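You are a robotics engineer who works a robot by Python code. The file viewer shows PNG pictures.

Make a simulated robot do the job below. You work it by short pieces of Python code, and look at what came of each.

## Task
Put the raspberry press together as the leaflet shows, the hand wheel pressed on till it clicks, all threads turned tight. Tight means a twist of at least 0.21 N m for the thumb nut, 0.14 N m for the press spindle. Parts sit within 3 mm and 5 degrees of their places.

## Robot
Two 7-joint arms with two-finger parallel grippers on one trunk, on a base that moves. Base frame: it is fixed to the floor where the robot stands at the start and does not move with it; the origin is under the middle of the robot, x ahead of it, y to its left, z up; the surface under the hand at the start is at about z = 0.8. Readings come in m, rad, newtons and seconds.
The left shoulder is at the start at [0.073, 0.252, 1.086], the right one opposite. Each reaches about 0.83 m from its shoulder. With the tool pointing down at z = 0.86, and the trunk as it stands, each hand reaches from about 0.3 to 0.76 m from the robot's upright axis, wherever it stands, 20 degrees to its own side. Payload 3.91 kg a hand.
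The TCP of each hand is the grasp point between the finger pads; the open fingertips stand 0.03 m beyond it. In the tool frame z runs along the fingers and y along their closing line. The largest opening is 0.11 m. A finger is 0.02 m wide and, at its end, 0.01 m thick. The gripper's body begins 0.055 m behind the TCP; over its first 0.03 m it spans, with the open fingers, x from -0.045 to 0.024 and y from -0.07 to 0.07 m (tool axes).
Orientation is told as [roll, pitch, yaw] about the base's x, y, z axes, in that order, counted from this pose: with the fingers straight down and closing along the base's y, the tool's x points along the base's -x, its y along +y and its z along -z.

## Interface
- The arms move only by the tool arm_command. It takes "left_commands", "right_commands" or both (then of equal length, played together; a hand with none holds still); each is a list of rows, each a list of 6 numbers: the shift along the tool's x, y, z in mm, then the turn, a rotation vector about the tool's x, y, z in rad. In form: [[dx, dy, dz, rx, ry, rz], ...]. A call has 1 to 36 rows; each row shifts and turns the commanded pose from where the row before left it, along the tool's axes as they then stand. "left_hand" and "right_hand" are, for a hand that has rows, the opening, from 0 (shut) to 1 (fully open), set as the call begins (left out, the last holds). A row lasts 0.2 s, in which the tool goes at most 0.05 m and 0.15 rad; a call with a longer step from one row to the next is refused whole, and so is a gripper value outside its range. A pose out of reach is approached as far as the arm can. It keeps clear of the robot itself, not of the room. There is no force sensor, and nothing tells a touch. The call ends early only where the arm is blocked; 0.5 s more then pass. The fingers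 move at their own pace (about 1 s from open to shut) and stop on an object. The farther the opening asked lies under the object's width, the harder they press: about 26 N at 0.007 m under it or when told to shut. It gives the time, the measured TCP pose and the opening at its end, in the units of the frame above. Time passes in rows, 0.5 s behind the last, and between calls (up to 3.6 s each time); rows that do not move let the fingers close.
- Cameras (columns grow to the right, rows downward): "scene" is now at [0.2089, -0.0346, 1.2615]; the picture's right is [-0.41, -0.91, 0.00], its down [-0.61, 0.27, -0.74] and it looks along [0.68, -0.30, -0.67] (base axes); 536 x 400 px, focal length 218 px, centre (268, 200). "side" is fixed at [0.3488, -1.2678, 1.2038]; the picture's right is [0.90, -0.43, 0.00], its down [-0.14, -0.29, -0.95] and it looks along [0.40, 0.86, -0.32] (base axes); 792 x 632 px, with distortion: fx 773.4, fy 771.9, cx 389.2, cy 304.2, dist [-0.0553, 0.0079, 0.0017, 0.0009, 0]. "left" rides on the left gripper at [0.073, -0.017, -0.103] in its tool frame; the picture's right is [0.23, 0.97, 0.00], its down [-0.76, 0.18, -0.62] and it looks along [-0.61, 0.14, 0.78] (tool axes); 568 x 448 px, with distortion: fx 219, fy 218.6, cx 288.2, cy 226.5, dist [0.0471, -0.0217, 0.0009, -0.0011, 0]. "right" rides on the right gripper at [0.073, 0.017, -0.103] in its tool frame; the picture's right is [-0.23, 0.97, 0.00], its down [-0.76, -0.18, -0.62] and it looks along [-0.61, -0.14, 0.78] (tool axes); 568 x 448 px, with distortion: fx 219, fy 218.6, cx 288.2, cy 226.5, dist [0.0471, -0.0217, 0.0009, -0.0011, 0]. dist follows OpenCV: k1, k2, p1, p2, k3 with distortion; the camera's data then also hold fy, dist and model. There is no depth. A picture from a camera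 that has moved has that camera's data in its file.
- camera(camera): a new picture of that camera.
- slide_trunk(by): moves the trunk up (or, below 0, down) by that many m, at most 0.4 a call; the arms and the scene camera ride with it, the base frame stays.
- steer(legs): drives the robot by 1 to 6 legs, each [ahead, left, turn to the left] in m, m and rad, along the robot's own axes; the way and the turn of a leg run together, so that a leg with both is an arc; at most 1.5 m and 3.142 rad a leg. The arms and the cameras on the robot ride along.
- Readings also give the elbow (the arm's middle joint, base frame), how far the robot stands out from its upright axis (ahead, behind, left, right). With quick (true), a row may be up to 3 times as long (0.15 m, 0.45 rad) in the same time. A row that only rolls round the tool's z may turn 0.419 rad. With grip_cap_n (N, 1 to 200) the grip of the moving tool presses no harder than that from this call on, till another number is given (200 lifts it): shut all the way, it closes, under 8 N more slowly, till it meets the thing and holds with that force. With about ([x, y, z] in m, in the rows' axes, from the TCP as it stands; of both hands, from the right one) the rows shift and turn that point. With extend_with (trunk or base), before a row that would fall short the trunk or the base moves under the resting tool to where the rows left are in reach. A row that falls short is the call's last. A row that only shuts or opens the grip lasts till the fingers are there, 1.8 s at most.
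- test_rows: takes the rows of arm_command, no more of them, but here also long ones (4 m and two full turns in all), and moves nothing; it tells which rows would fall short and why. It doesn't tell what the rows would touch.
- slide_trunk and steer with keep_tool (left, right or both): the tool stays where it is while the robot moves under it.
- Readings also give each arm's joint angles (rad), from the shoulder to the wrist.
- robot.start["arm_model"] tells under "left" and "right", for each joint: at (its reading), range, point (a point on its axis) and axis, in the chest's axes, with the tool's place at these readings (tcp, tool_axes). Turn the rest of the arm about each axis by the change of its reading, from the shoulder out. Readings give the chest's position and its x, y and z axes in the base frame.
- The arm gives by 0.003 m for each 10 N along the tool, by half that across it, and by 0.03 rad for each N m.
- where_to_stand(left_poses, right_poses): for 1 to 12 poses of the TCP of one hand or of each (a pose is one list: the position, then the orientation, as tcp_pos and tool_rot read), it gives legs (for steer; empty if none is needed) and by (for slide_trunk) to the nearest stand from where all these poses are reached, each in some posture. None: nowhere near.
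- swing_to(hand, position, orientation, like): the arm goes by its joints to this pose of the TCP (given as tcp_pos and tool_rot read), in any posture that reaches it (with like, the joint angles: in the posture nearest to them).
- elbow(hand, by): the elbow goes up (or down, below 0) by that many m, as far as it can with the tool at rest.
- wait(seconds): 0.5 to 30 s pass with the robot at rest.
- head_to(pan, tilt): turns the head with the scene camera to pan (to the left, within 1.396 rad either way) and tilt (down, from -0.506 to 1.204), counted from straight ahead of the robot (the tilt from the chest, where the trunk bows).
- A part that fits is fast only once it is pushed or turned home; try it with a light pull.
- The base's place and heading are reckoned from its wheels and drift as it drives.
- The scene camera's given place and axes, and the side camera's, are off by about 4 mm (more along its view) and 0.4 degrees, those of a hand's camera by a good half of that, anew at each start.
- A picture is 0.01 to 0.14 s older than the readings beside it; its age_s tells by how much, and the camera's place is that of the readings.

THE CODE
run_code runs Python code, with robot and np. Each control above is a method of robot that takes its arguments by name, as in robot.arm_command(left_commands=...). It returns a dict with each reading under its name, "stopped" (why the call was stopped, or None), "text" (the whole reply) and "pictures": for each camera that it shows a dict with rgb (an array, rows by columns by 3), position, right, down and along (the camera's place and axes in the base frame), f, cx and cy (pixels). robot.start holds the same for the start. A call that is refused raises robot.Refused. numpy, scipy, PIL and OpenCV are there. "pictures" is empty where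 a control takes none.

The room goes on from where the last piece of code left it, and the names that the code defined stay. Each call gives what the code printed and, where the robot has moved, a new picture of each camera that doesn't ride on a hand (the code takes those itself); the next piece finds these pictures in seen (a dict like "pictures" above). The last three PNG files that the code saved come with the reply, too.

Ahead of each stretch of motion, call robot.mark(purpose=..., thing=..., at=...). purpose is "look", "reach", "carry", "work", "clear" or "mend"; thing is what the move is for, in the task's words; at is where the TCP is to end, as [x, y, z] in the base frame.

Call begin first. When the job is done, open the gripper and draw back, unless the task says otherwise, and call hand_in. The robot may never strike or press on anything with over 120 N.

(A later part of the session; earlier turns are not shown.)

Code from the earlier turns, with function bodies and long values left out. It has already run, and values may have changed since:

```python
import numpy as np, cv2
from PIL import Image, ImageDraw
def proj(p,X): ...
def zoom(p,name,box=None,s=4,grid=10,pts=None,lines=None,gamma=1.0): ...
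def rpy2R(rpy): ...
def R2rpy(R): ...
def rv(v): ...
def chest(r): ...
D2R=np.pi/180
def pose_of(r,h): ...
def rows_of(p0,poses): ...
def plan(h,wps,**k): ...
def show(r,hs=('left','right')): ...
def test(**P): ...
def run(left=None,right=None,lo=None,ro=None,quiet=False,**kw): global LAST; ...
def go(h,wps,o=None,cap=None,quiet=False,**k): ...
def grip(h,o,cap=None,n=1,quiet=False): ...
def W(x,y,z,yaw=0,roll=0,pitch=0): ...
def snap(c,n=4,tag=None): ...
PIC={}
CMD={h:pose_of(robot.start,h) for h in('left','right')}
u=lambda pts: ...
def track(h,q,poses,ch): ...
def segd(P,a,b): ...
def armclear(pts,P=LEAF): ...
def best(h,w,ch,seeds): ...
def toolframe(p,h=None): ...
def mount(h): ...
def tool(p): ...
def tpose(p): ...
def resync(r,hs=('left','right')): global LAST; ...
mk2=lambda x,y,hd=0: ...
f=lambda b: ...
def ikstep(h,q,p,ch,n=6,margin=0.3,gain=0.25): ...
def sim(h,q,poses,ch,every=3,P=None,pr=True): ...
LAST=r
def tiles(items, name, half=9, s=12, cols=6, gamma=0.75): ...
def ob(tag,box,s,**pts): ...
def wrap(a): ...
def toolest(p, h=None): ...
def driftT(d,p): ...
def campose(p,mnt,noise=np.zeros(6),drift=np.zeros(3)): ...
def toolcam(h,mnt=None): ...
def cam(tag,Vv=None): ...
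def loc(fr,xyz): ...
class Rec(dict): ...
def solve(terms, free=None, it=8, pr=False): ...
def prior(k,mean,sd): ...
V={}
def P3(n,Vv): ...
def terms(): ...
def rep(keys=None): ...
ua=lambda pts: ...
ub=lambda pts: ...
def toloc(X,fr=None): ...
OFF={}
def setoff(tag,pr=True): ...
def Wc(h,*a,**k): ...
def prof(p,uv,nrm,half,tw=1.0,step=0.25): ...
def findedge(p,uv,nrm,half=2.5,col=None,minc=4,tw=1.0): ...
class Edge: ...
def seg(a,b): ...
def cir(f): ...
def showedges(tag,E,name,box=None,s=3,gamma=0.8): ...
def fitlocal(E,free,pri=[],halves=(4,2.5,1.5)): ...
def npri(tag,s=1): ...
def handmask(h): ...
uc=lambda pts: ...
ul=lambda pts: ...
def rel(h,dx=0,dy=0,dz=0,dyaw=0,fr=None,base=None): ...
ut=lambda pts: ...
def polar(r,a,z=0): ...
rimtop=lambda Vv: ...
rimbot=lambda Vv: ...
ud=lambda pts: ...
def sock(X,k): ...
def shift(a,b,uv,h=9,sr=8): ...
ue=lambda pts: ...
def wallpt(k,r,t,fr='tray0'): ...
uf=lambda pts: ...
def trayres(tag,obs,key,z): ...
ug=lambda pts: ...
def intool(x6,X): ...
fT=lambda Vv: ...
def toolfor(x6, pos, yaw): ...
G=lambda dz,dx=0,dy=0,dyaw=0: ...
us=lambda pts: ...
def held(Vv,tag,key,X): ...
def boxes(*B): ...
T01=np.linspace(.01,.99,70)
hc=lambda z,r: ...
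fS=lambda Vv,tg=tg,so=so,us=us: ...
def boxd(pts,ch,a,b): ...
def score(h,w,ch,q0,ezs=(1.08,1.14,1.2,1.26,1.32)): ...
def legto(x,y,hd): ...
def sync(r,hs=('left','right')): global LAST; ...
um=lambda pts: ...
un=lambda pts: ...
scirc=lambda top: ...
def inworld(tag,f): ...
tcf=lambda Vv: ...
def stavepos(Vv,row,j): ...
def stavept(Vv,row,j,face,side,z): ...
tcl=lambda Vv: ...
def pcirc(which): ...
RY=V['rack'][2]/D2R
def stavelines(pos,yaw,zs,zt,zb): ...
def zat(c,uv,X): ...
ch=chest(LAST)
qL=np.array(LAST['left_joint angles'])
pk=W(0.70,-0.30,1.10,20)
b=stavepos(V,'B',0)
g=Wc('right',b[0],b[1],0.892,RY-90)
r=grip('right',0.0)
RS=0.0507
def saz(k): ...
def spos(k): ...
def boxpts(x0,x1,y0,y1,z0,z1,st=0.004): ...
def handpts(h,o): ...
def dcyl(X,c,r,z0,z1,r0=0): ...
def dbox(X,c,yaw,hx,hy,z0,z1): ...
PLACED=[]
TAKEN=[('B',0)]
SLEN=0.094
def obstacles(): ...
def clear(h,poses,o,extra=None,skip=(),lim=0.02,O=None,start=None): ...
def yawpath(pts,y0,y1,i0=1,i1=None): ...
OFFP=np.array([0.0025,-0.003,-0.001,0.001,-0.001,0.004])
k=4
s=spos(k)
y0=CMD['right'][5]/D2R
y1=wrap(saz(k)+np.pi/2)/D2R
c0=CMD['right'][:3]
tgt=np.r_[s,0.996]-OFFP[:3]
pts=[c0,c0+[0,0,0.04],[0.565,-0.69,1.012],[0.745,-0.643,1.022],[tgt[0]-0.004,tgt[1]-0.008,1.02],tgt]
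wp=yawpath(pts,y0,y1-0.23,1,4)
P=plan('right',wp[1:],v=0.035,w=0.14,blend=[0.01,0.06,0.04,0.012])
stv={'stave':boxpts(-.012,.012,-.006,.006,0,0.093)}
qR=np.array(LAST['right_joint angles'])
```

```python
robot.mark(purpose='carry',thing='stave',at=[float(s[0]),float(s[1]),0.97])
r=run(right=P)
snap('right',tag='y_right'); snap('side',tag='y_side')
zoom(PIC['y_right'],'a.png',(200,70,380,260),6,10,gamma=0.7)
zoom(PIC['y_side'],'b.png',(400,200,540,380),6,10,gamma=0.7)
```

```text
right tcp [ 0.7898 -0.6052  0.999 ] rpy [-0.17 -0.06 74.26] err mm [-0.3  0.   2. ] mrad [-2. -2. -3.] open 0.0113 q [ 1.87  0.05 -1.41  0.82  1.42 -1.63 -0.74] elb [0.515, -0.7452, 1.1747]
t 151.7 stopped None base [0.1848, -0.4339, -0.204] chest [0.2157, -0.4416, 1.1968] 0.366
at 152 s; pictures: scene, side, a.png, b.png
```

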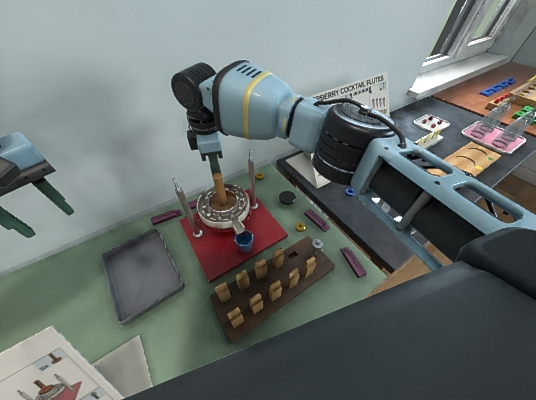

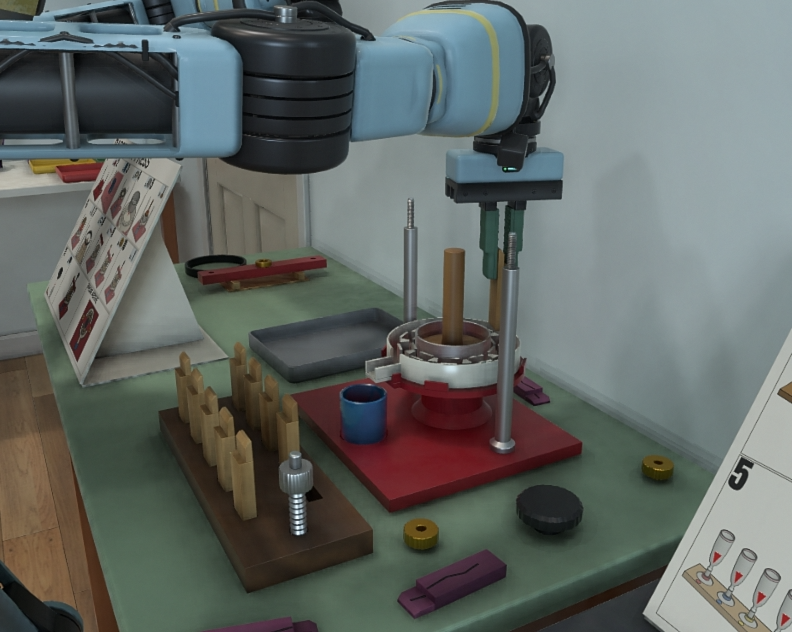

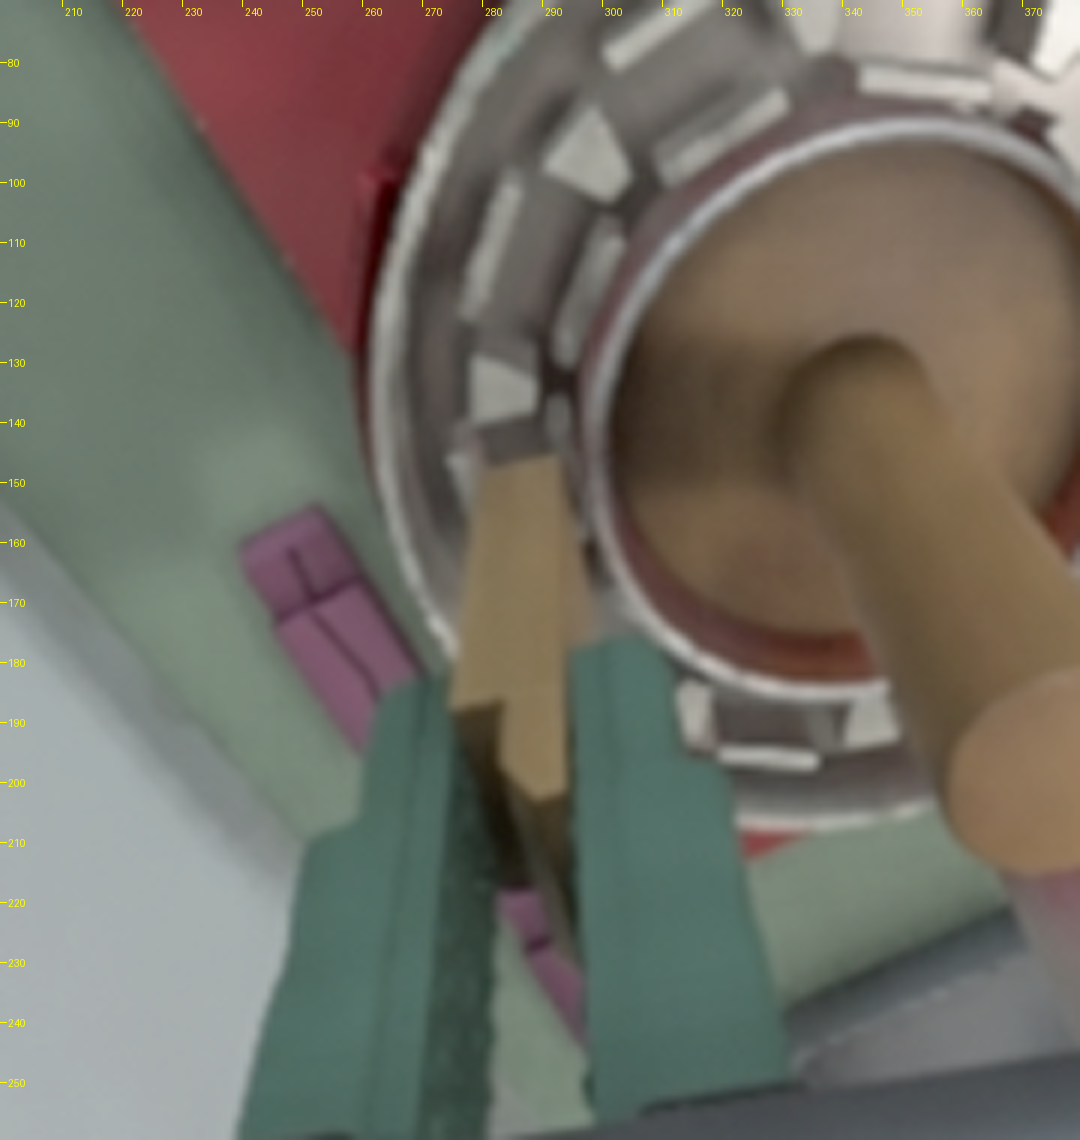

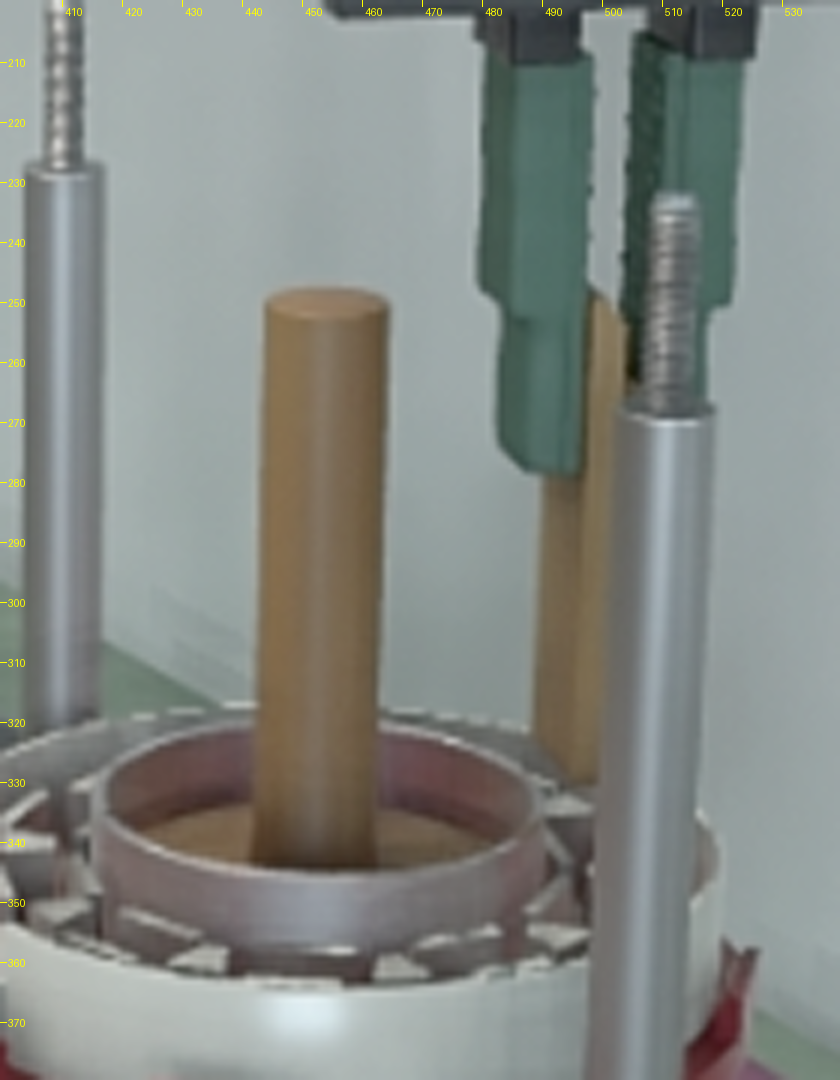

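```python
ZW=0.8938
def rect(tag,c0,yaw,ext,res=0.0001,z=ZW,c=None):
    c=c or cam(tag); n=[int(e/res) for e in ext]
    a,b=np.meshgrid(np.arange(-n[0],n[0]+1)*res,np.arange(n[1],-n[1]-1,-1)*res)
    X=np.c_[a.ravel(),b.ravel(),0*a.ravel()]@rv([0,0,yaw]).T+np.r_[c0[:2],z]; uv=proj(c,X).reshape(a.shape+(2,)).astype(np.float32)
    return cv2.remap(PIC[tag]['rgb'],uv[...,0],uv[...,1],cv2.INTER_CUBIC)
ob('y_right',(200,70),6,to3=(490,245),ti3=(587,292),ti2=(722,134),ti1=(925,80),to6=(768,759))
V['n_y_right']=np.zeros(6); solve(terms(),free=['n_y_right'],pr=True); print(V['n_y_right']*1000)
I=rect('y_right',V['tray'],V['tray'][2],(0.078,0.078),0.00014)
I=Image.fromarray((255*(I/255.)**0.8).astype(np.uint8)); d=ImageDraw.Draw(I); n=int(0.078/0.00014)
T=lambda X:(n+X[0]/0.00014,n-X[1]/0.00014)
for k in range(10):
    R=rv([0,0,(18+36*k)*D2R]); d.line([T(R@[RS+a,b,0]) for a,b in((-.006,-.012),(.006,-.012),(.006,.012),(-.006,.012),(-.006,-.012))],fill=(0,255,255))
    d.text(T(R@[RS,0,0]),str(k),fill=(255,255,0))
I.save('a.png'); print(cam('y_right')['tool'][0],R2rpy(cam('y_right')['tool'][1])/D2R)
```

```text
cost 16.3 n 16 unknown 6
[ 0.6693  1.608   0.0764  0.2192 -0.1477  0.1781]
[ 0.7914 -0.606   0.9977] [-0.1849 -0.0673 74.5489]
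at 152 s; pictures: a.png
```

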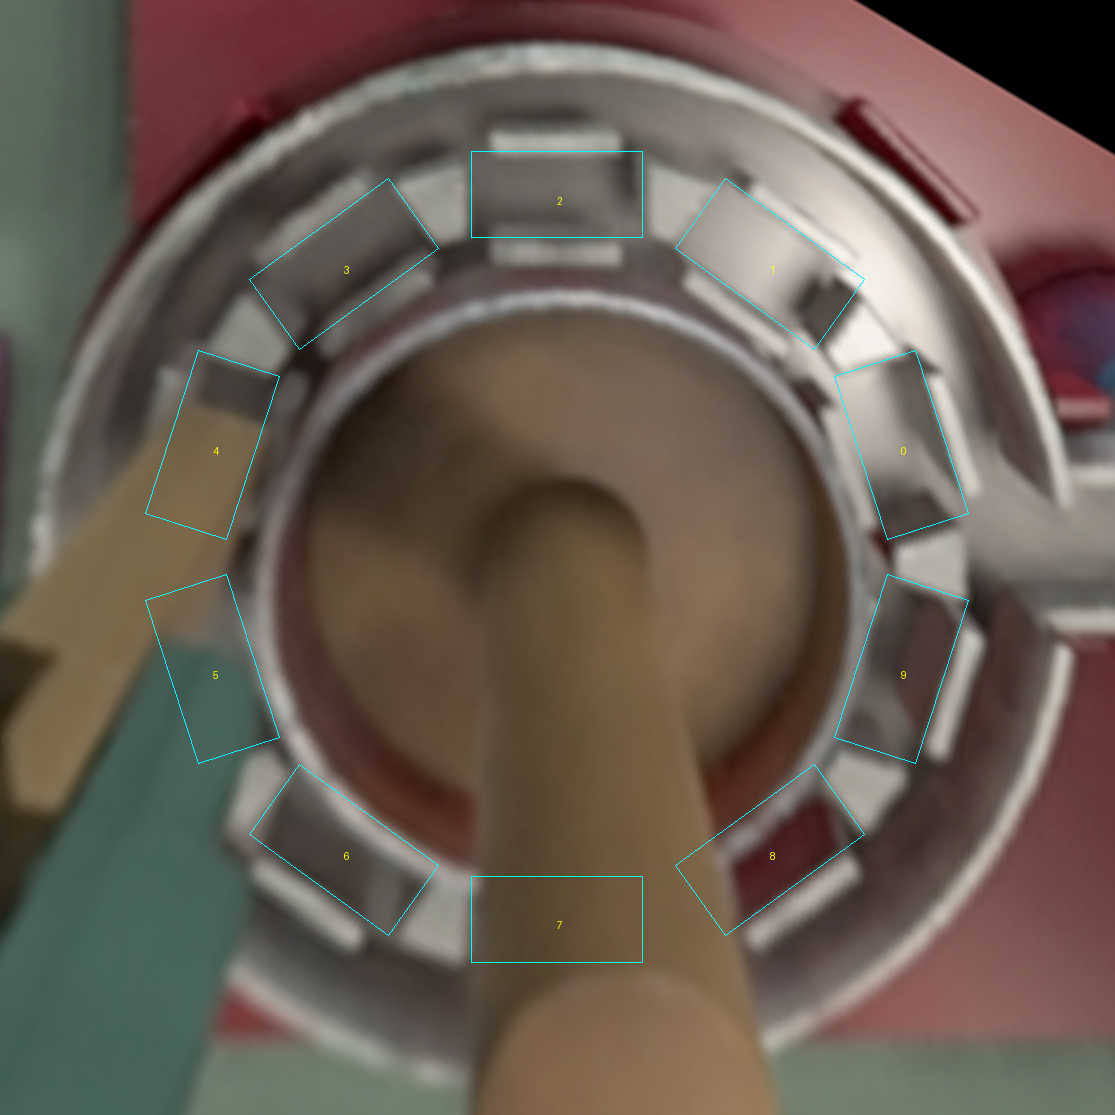

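```python
V['wdim']=np.array([0.0414,0.0444,0.0570,0.0600,0.009,0.0126])  # inner wall r0,r1, outer wall r0,r1, half length, half socket width
def tpt(Vv,k,r,t,z=ZW): return loc(Vv['tray'],rv([0,0,(18+36*k)*D2R])@[r,t,0])+[0,0,z]
def sockedges():
    L=[]
    for k in range(10):
        for i in (0,2):
            f=lambda a,b,k=k,i=i:(lambda Vv:tpt(Vv,k,Vv['wdim'][i+a],b*Vv['wdim'][4]))
            q=[f(0,-1),f(1,-1),f(1,1),f(0,1)]
            L+=[(seg(q[0],q[1]),[.5]),(seg(q[1],q[2]),[.2,.4,.6,.8]),(seg(q[2],q[3]),[.5]),(seg(q[3],q[0]),[.2,.4,.6,.8])]
        g=lambda r,b,k=k:(lambda Vv:tpt(Vv,k,r,b*Vv['wdim'][5]))
        L+=[(seg(g(.0465,1),g(.054,1)),[.15,.5,.85]),(seg(g(.054,-1),g(.0465,-1)),[.15,.5,.85])]
    return L
def visible(c,X,o,extra,O=None):
    O=O or {k:f for k,f in obstacles().items() if k not in('tray','spout','cup','rack','spindle') and k[0] not in 'BF'}
    X=np.atleast_2d(X); f=np.linspace(0.03,0.9,90); Y=(X[:,None]+(c['position']-X)[:,None]*f[None,:,None]).reshape(-1,3)
    d=np.min([g(Y) for g in O.values()],0)
    if 'tool' in c:
        t,R=c['tool']; Z=(Y-t)@R
        for b in [(0,0,.012,o/2+.018,-.07,.005),(0,0,.010,o/2+.0105,0,.03),(-.01,0,.036,.07,-.12,-.058)]+extra: d=np.minimum(d,dbox(Z,np.array(b[:2]),0,*b[2:]))
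    return d.reshape(len(X),-1).min(1)>0.0016
SE=sockedges()
def sockE(tag,o,extra,sd=0.5):
    c=cam(tag); E=[]; H,Wd=PIC[tag]['rgb'].shape[:2]
    for fn,ts in SE:
        ts=np.array(ts); X=fn(V,ts); uv=proj(c,X); ok=visible(c,X,o,extra)&(uv[:,0]>6)&(uv[:,1]>6)&(uv[:,0]<Wd-6)&(uv[:,1]<H-6)
        if ok.any(): E.append(Edge(tag,fn,ts[ok],col=(-1,-1,-1),sd=sd,minc=22))
    return E
def spt(Vv,x,y,z): 
    T_=Vv['stT']; return T_[:3]+rv(T_[3:])@np.array([x,y,z])
V['stT']=np.array([0,0,0.0177,0,0,0.]); V['sL']=np.array([0.072])
tcr=lambda Vv:toolcam('right',Vv['m_right'])
def sp(x,y,z): return lambda Vv:spt(Vv,x,y,Vv['sL'][0]*z)
def staveE(tag,sh=-1):
    a,b=.012,.006
    E=[Edge(tag,seg(sp(a,-b,1),sp(a,b,1)),np.linspace(.2,.8,5),camf=tcr,sd=.3),Edge(tag,seg(sp(a,-b,.05),sp(a,-b,1)),np.linspace(.3,.92,8),camf=tcr,sd=.3),
       Edge(tag,seg(sp(a,b,1),sp(-a,b,1)),np.linspace(.15,.85,6),camf=tcr,sd=.4),Edge(tag,seg(sp(a,0,0),sp(a,sh*b,0)),np.linspace(.3,.7,3),camf=tcr,sd=.3),
       Edge(tag,seg(sp(-a,0,0),sp(-a,sh*b,0)),np.linspace(.25,.55,3),camf=tcr,sd=.4)]
    return E
tg='y_right'; ex=[(0,0,.012,.006,0,.092)]
E=sockE(tg,.012,ex)
for hf in (1.6,1.2,1.0):
    for e in E: e.find(hf)
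    solve(E+[npri(tg,1.5),prior('wdim',[0.0414,0.0444,0.0570,0.0600,0.009,0.0126],.001)],free=['n_'+tg,'wdim'],it=3)
rr=np.concatenate([e.res() for e in E]); print(len(rr),rr.std()); rep(['n_'+tg,'wdim']); print(cam(tg)['tool'][0],R2rpy(cam(tg)['tool'][1])/D2R)
E2=staveE(tg)
cs=lambda Vv:cam('y_side',Vv)
E3=[Edge('y_side',inworld(tg,seg(sp(.012,.006,1),sp(-.012,.006,1))),np.linspace(.15,.85,4),camf=cs,minc=3),Edge('y_side',inworld(tg,seg(sp(-.012,.006,.3),sp(-.012,.006,.95))),T01 if 0 else np.linspace(0,1,8),camf=cs),Edge('y_side',inworld(tg,seg(sp(.012,.006,1),sp(.012,-.006,1))),[.15,.25,.35],camf=cs,minc=3)]
fitlocal(E2+E3,['stT','sL'],[prior('stT',[0,0,0.0177,0,0,0],[.002,.0003,.0006,.003,.006,.003])]); rep(['stT','sL'])
showedges(tg,E+E2,'a.png',(255,60,385,230),7); showedges('y_side',E3,'b.png',(470,260,530,350),10)
```

```text
12 0.23690573319866018
n_y_right [ 0.      0.0013  0.0003  0.0003  0.0001 -0.0001] +- [0.7 0.5 1.  1.5 1.5 1.5]
wdim [0.0414 0.0455 0.0565 0.0603 0.0098 0.0115] +- [1.  0.5 0.5 0.5 0.6 0.6]
[ 0.7907 -0.6063  0.998 ] [-0.1732 -0.0664 74.5357]
n [5, 7, 6, 3, 3, 3, 8, 3] rms [0.12, 0.35, 0.77, 0.19, 0.42, 0.62, 0.35, 0.58]
stT [-0.0003 -0.0002  0.0178 -0.0001 -0.0112 -0.    ] +- [0.3 0.2 0.5 2.5 3.6 2.9]
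sL [0.0744] +- [0.5]
at 152 s; pictures: a.png, b.png
```

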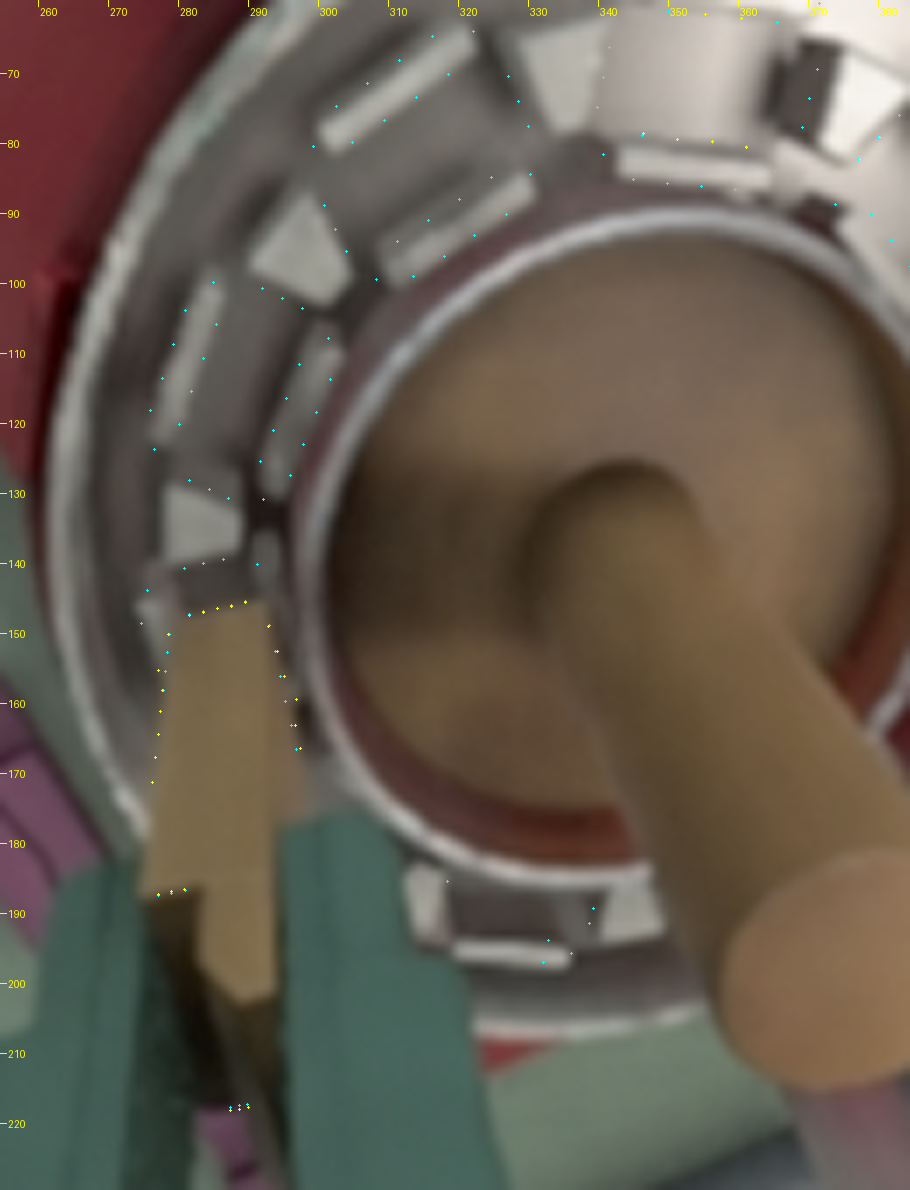

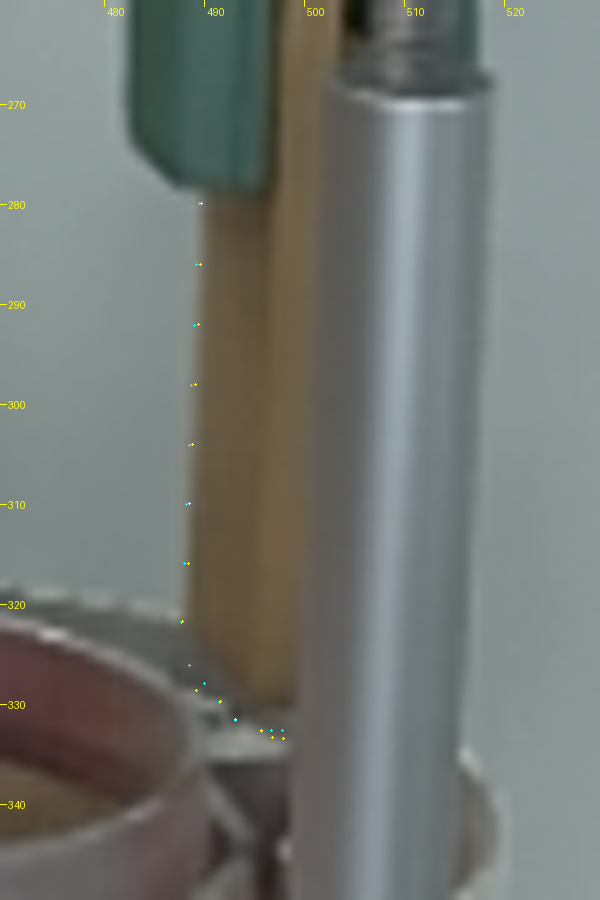

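```python
def sockE(tag,o,extra,sd=0.5):
    c=cam(tag); E=[]; H,Wd=PIC[tag]['rgb'].shape[:2]
    for fn,ts in SE:
        ts=np.array(ts); X=fn(V,ts); uv=proj(c,X); ok=visible(c,X,o,extra)&(uv[:,0]>6)&(uv[:,1]>6)&(uv[:,0]<Wd-6)&(uv[:,1]<H-6)
        if ok.any():
            e=Edge(tag,fn,ts[ok],col=(1,1,1),sd=sd,minc=22); E.append(e)
    return E
V['wdim']=np.array([0.0414,0.0444,0.0570,0.0600,0.009,0.0126])
E=sockE(tg,.012,ex)
for hf in (1.6,1.2,1.0):
    for e in E: e.find(hf)
    solve(E+[npri(tg,1.5),prior('wdim',[0.0414,0.0444,0.0570,0.0600,0.009,0.0126],.001)],free=['n_'+tg,'wdim'],it=3)
rr=np.concatenate([e.res() for e in E]); print(len(rr),rr.std()); rep(['n_'+tg,'wdim']); print(cam(tg)['tool'][0],R2rpy(cam(tg)['tool'][1])/D2R)
V['sL'][0]=0.0717; V['stT']=np.array([0,0,0.0177,0,0,0.])
fitlocal(E2,['stT'],[prior('stT',[0,0,0.0177,0,0,0],[.002,.0003,.0006,.003,.006,.003])],halves=(2,1.5)); rep(['stT','sL'])
for e in E3: e.find(1.5); print(e.res().round(2))
def footoff(tag,k):
    t,R=cam(tag)['tool']; F=t+R@spt(V,0,0,V['sL'][0]); d=F-np.r_[spos(k),ZW]
    ay=R@rv(V['stT'][3:])[:,1]; da=wrap(2*(np.arctan2(ay[1],ay[0])-saz(k)))/2; az=R@rv(V['stT'][3:])[:,2]
    print('foot-socket world mm',(d*1000).round(2),'radial,tang',(rv([0,0,-saz(k)])@d*1000)[:2].round(2),'dyaw',round(da/D2R,2),'lean mrad',(az[:2]*1000).round(1))
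    return d,da
footoff(tg,4)
showedges(tg,E+E2,'a.png',(255,60,385,230),7); showedges('y_side',E3,'b.png',(470,260,530,350),10)
```

```text
131 0.3915682686796898
n_y_right [ 0.0005  0.0009  0.      0.0002 -0.0001  0.0013] +- [0.2 0.4 0.9 1.4 1.4 1. ]
wdim [0.0419 0.0445 0.0573 0.0601 0.009  0.0127] +- [0.2 0.2 0.3 0.3 0.1 0.1]
[ 0.7912 -0.6067  0.9977] [-0.1849 -0.0665 74.6139]
n [5, 7, 6, 3, 3] rms [0.05, 0.31, 0.6, 0.08, 0.49]
stT [-0.      0.0001  0.0174 -0.0011 -0.0028 -0.0004] +- [0.3 0.2 0.5 2.5 2.5 3. ]
sL [0.0717] +- [0.5]
[-1.66  0.31  0.38]
[0.17 0.05 0.03 0.07 0.06 0.21 0.14 0.28]
[0.03 0.07]
foot-socket world mm [-1.23  1.77 14.8 ] radial,tang [-1.66  1.38] dyaw -0.0 lean mrad [3.1 3.3]
at 152 s; pictures: a.png, b.png
```

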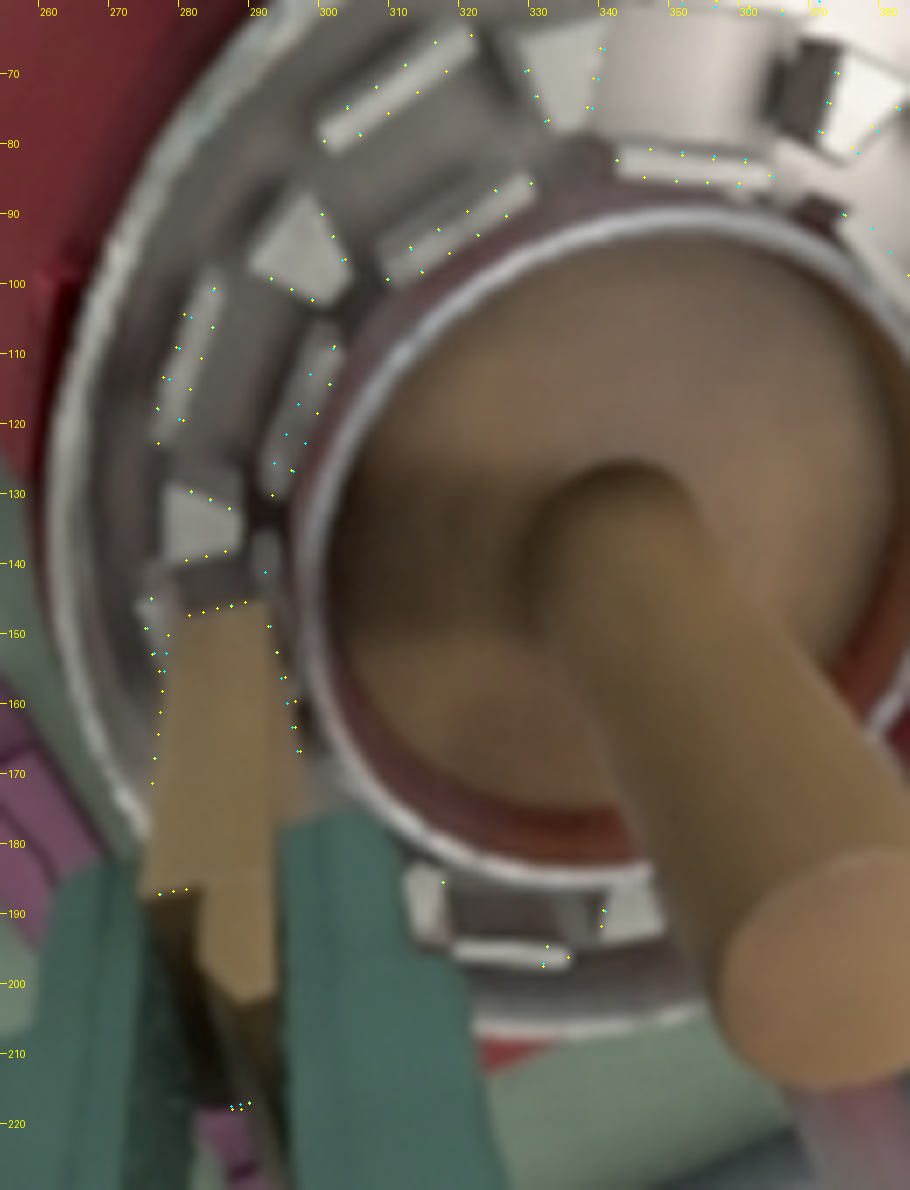

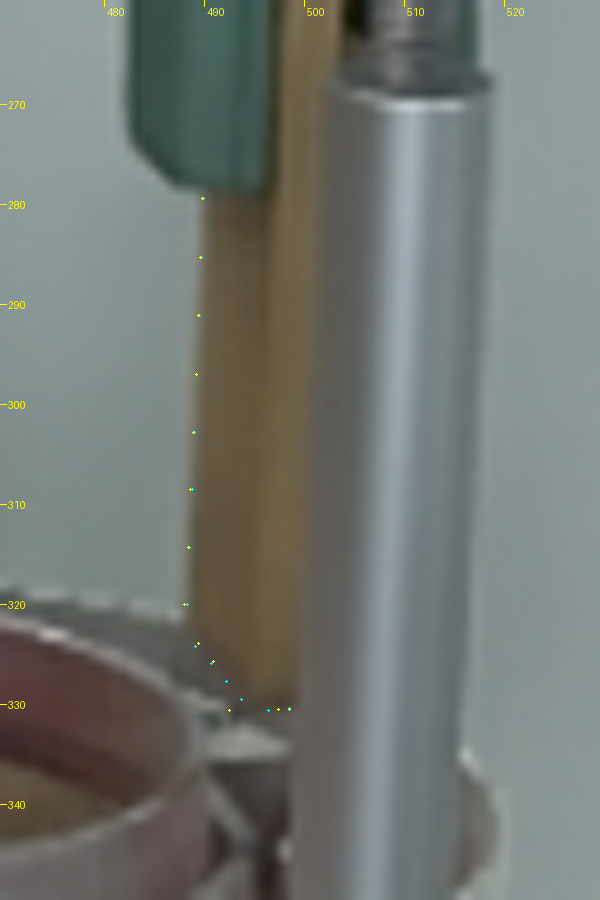

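```python
RS=0.0509; SLEN=0.090
d,da=footoff(tg,4); setoff(tg)
base=rel('right',-d[0],-d[1],0)
p1=rel('right',dz=-d[2]+0.007,base=base); p2=rel('right',dz=-d[2]-0.0045,base=base); p3=rel('right',dz=-d[2]-0.015,base=base)
robot.mark(purpose='carry',thing='stave',at=[float(x) for x in p3[:3]+OFF['right'][:3]])
r=go('right',[p1,p2],v=0.005,blend=0.002)
snap('right',tag='z_right'); snap('side',tag='z_side')
zoom(PIC['z_right'],'a.png',(250,100,350,200),9,10,gamma=0.7)
zoom(PIC['z_side'],'b.png',(450,240,540,370),7,10,gamma=0.7)
print(toolest(PIC['z_right'])-CMD['right'],toolest(PIC['y_right'])-PIC['y_right']['cmd']['right'])
```

```text
foot-socket world mm [-1.43  1.83 14.8 ] radial,tang [-1.86  1.38] dyaw -0.0 lean mrad [3.1 3.3]
off right [ 1.  -1.5  0.7 -2.2 -2.2  3.6]
right tcp [ 0.7917 -0.6081  0.9794] rpy [-0.11 -0.17 74.2 ] err mm [ 0.1 -1.   1.7] mrad [-1. -4. -4.] open 0.0113 q [ 1.84  0.04 -1.42  0.8   1.4  -1.61 -0.75] elb [0.5114, -0.739, 1.1604]
t 153.1 stopped None base [0.1848, -0.4339, -0.204] chest [0.2158, -0.4415, 1.1968] 0.366
[-0.0004 -0.001   0.0007 -0.0012 -0.003  -0.003 ] [-0.0012 -0.0007  0.0007 -0.0021 -0.0019 -0.0024]
at 153 s; pictures: scene, side, a.png, b.png
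```

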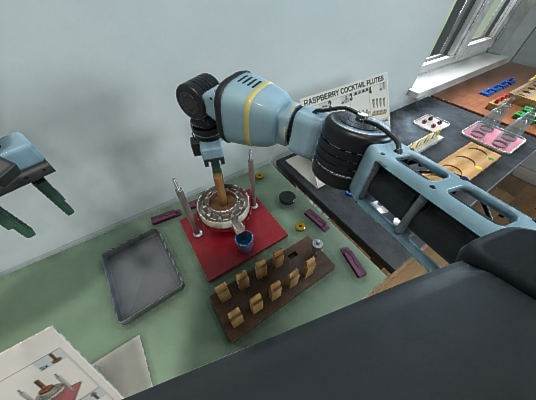

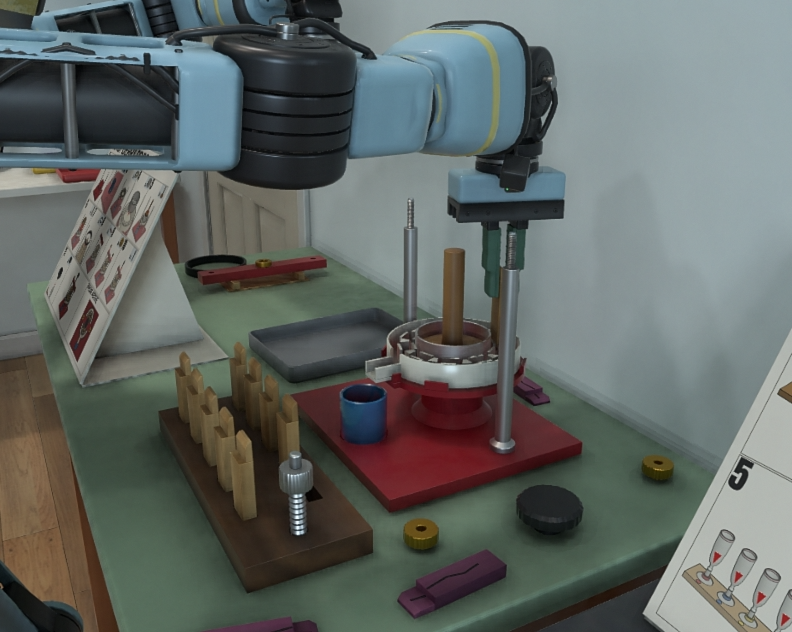

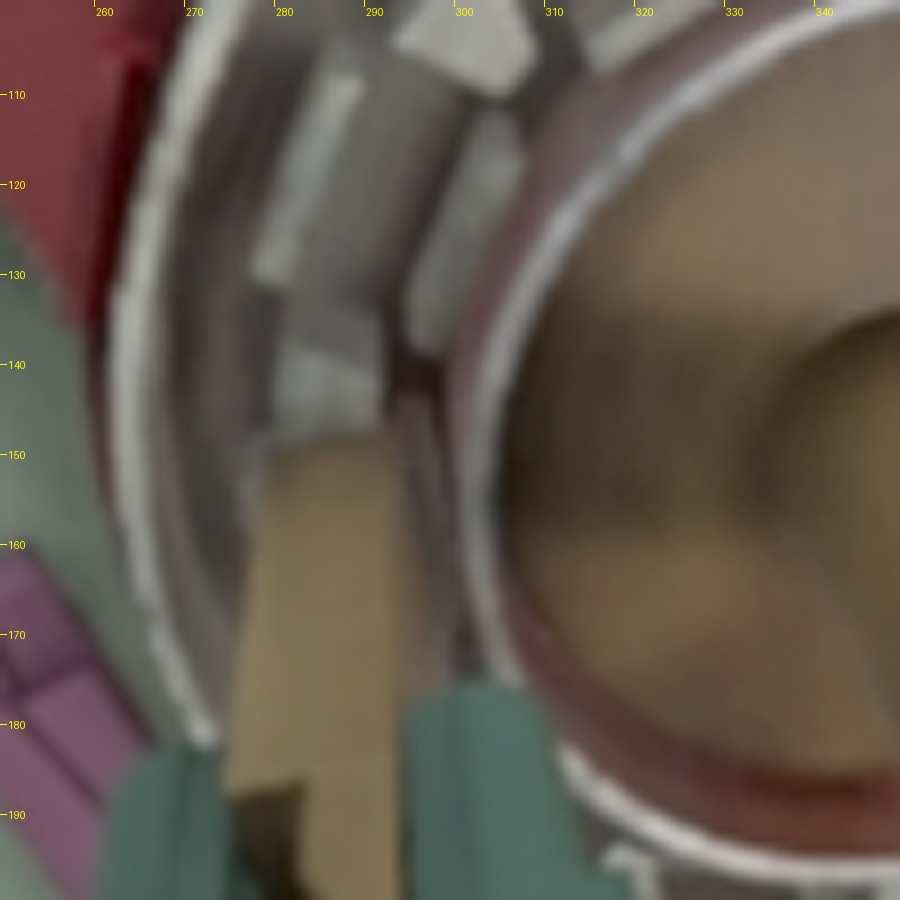

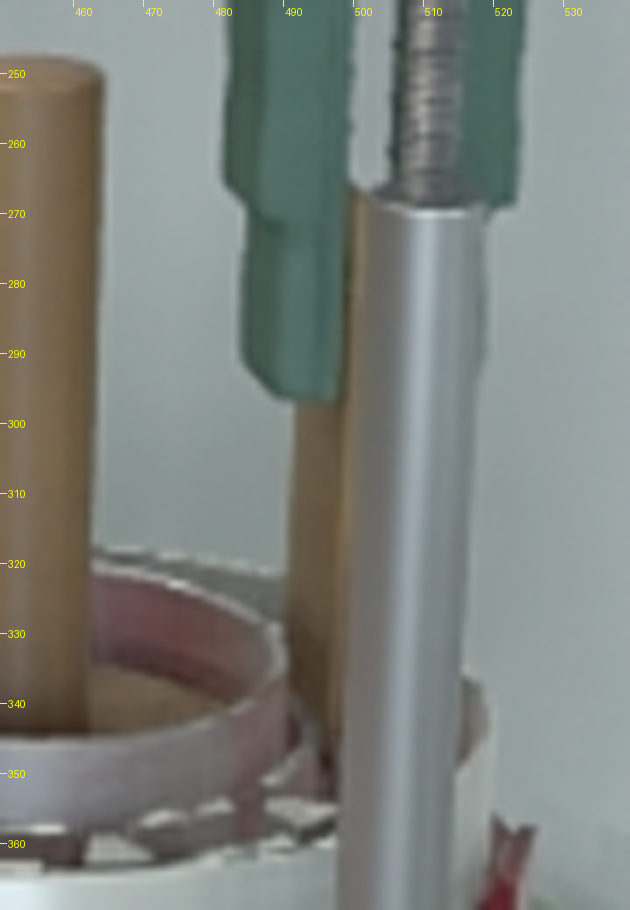

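```python
r=go('right',[p3],v=0.006)
snap('right',tag='z2_right'); snap('side',tag='z2_side')
def fitsock(tag,o=.012,ex=[(0,0,.012,.006,0,.092)],halves=(3,1.6,1.2,1.0),init=None):
    V['n_'+tag]=np.zeros(6)
    if init is not None: V['n_'+tag][:3]=init
    E=sockE(tag,o,ex)
    for hf in halves:
        for e in E: e.find(hf)
        solve(E+[npri(tag,1.5)],free=['n_'+tag],it=2)
    rr=np.concatenate([e.res() for e in E]); t,R=cam(tag)['tool']
    print(tag,'n',len(rr),'rms',rr.std().round(2),'noise',(V['n_'+tag]*1000).round(1),'tool',t,(R2rpy(R)/D2R).round(2),'off',((t-PIC[tag]['cmd'][PIC[tag]['cam']][:3])*1000).round(1))
    return E
for tg in('z_right','z2_right'): E=fitsock(tg); footoff(tg,4)
print(shift(PIC['y_side'],PIC['z_side'],(490,205)) if 0 else '')
zoom(PIC['z2_side'],'b.png',(440,170,580,370),5,10,gamma=0.7)
```

```text
right tcp [ 0.7904 -0.6087  0.9687] rpy [-0.17 -0.06 74.2 ] err mm [-1.2 -1.6  1.5] mrad [-2. -2. -4.] open 0.0113 q [ 1.83  0.04 -1.42  0.8   1.39 -1.59 -0.75] elb [0.5113, -0.7423, 1.1599]
t 154.1 stopped None base [0.1848, -0.4339, -0.204] chest [0.2159, -0.4414, 1.1968] 0.366
z_right n 121 rms 0.41 noise [-0.2  0.5 -0.2  0.3 -0.1  1.8] tool [ 0.7928 -0.6093  0.9783] [-0.13 -0.13 74.6 ] off [ 1.2 -2.2  0.6]
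foot-socket world mm [ 0.14 -0.61 -4.64] radial,tang [ 0.29 -0.55] dyaw -0.01 lean mrad [2.4 4.7]
z2_right n 118 rms 0.48 noise [ 0.4  0.9  0.8  0.4 -0.   2.2] tool [ 0.7931 -0.6093  0.9683] [-0.15 -0.08 74.63] off [ 1.6 -2.2  1.1]
foot-socket world mm [  0.51  -0.71 -14.58] radial,tang [ 0.68 -0.55] dyaw 0.01 lean mrad [2.6 3.6]

at 154 s; pictures: scene, side, b.png
```

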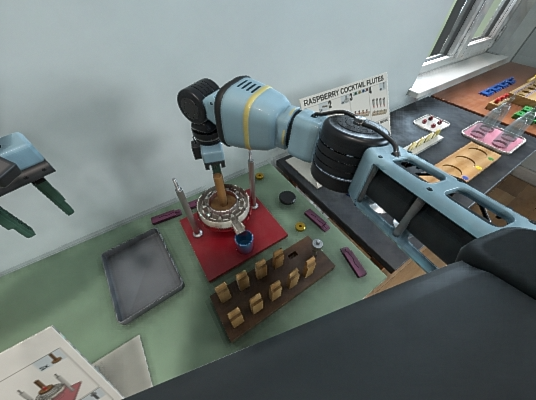

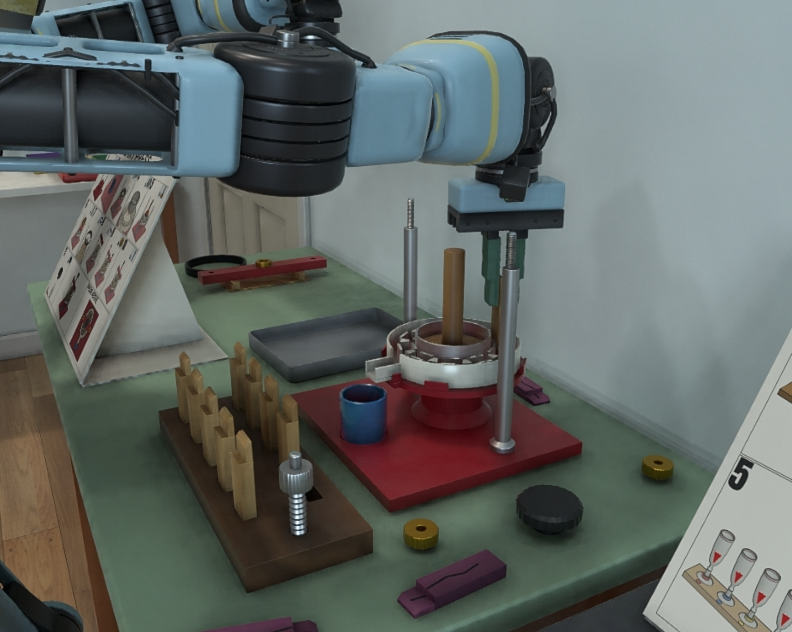

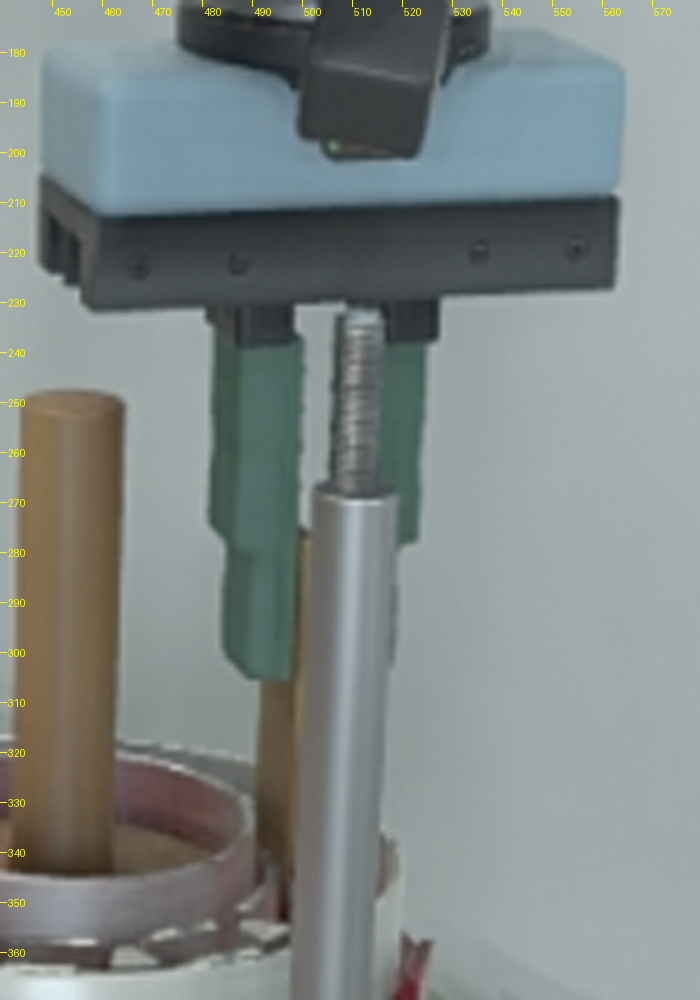

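```python
A_=PIC['z_side']['rgb']; B_=PIC['z2_side']['rgb']
sft,q_=shift(A_,B_,(487,213),h=9,sr=12); c=cam('z_side'); ppm=(proj(c,[0.79,-0.63,1.04])-proj(c,[0.79,-0.63,1.041]))[1]; print('went down mm',sft[1]/ppm,sft,q_)
PLACED.append(4)
OFFR=np.array([0.003,-0.0026,0.0,0.001,-0.001,0.004])   # at the rack
OFFP=np.array([0.0012,-0.002,0.0007,-0.001,-0.001,0.004]) # at the press
def pickplan(row,j,yaw,mode,via,o=0.028,zf=1.04,off=None):
    off=OFFR if off is None else off
    b=stavepos(V,row,j); z=0.892
    if mode=='A': b=b+rv([0,0,V['rack'][2]])@[0.003,0,0]; z=0.906
    g=W(b[0],b[1],z,yaw)-off; c0=CMD['right'][:3]; y0=CMD['right'][5]/D2R
    pts=[c0,np.r_[c0[:2],zf]]+list(via)+[np.r_[g[:2],0.945],g[:3]]
    wp=yawpath(pts,y0,g[5]/D2R,1,len(pts)-2)
    for i,w_ in enumerate(wp): w_[3:5]=CMD['right'][3:5] if i<2 else g[3:5]
    P=plan('right',wp[1:],v=0.035,w=0.145,blend=[0.022]+[0.05]*len(via)+[0.015],eout=2.5)
    clear('right',P,o,lim=0.015); sim('right',np.array(LAST['right_joint angles']),P,chest(LAST),every=99); 
    print('rows',len(P)); return P
P=pickplan('B',1,RY-90,'B',[[0.745,-0.63,1.045],[0.57,-0.645,1.0]]); test(right=P); print(np.c_[P[:,:3],P[:,5]/D2R].round(3))
```

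```text
went down mm 9.84493092225838 [-0.0304  9.6183] 0.9685819745063782
  clearances mm(row): tips-B1 6(22), fing-B1 6(24), tips-s4 8(0), fing-s4 8(0), fing-stem 9(0), tips-stem 12(2)
  24 [ 0.535 -0.645  0.892] -87 q [ 1.56  0.67 -1.49  2.1   1.24 -1.58  2.74] elb [ 0.402 -0.924  1.088] err 0.0 clear 0.339
  min clear 0.339 max err 0.0
rows 25
right 25 every row is in reach
[[  0.792  -0.607   0.979  74.409]
 [  0.792  -0.607   1.01   74.409]
 [  0.784  -0.611   1.037  69.961]
 [  0.771  -0.617   1.042  61.868]
 [  0.757  -0.623   1.043  53.775]
 [  0.744  -0.627   1.042  45.682]
 [  0.73   -0.63    1.04   37.589]
 [  0.715  -0.632   1.037  29.496]
 [  0.701  -0.634   1.034  21.402]
 [  0.687  -0.635   1.03   13.309]
 [  0.672  -0.636   1.026   5.216]
 [  0.658  -0.637   1.023  -2.877]
 [  0.643  -0.639   1.019 -10.97 ]
 [  0.629  -0.64    1.015 -19.063]
 [  0.615  -0.641   1.011 -27.156]
 [  0.601  -0.642   1.007 -35.249]
 [  0.588  -0.643   1.002 -43.342]
 [  0.575  -0.644   0.995 -51.435]
 [  0.564  -0.645   0.986 -59.528]
 [  0.555  -0.645   0.976 -67.621]
 [  0.547  -0.645   0.963 -75.714]
 [  0.539  -0.645   0.949 -83.807]
 [  0.535  -0.645   0.919 -87.473]
 [  0.535  -0.645   0.899 -87.473]
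 [  0.535  -0.645   0.892 -87.473]]
at 154 s; pictures: scene, side
```

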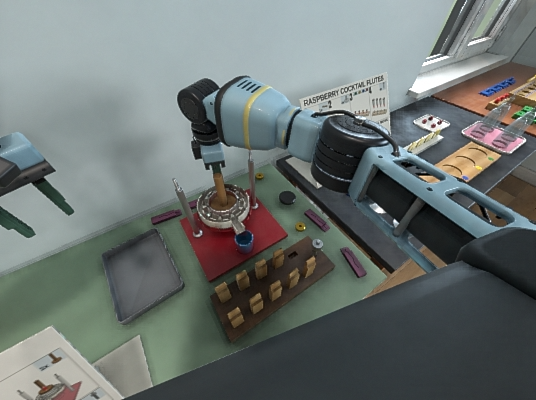

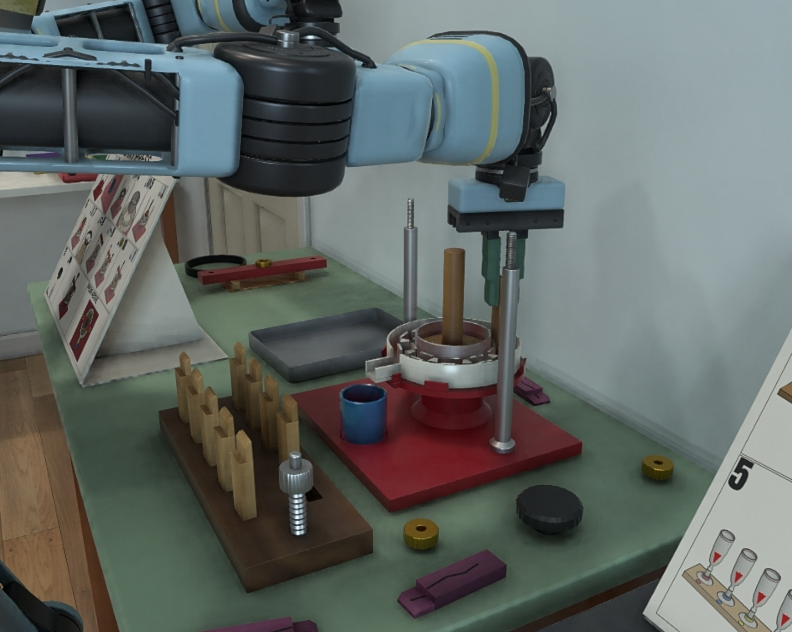

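```python
def release_and_go(P,row,j,o=0.028):
    robot.mark(purpose='clear',thing='stave',at=[float(x) for x in P[2][:3]])
    r=grip('right',o,quiet=True); assert r['right_opening']>o-0.004
    robot.mark(purpose='reach',thing='stave',at=[float(x) for x in P[-1][:3]])
    r=run(right=P); return r
def showpick(tag,row,j):
    snap('right',tag=tag); V['n_'+tag]=np.zeros(6); c=cam(tag); L=[]
    for rr in 'BF':
        for jj in range(5):
            if (rr,jj) not in TAKEN and abs(jj-j)<2: L+=[proj(c,l) for l in stavelines(stavepos(V,rr,jj),V['rack'][2],0.8743,0.8927,0.8206)]
    zoom(PIC[tag],'a.png',(200,110,380,280),5,10,gamma=0.7,lines=L)
    t=c['tool'][0]; print('tool-stave mm',((t-stavepos(V,row,j))[:2]*1000).round(1),'z',t[2].round(4))
r=release_and_go(P,'B',1); showpick('b1_r0','B',1)
snap('side',tag='b1_side'); zoom(PIC['b1_side'],'b.png',(400,220,540,380),6,10,gamma=0.7)
```

```text
right tcp [ 0.535  -0.6469  0.8928] rpy [  0.     0.23 -87.15] err mm [-0.5 -1.8  0.8] mrad [1. 3. 6.] open 0.0279 q [ 1.54  0.68 -1.46  2.1   1.23 -1.6   2.72] elb [0.3972, -0.9248, 1.083]
t 160.2 stopped None base [0.1848, -0.4339, -0.204] chest [0.216, -0.439, 1.1971] 0.368
tool-stave mm [-1.6 -2.4] z 0.8925
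at 160 s; pictures: scene, side, a.png, b.png
```

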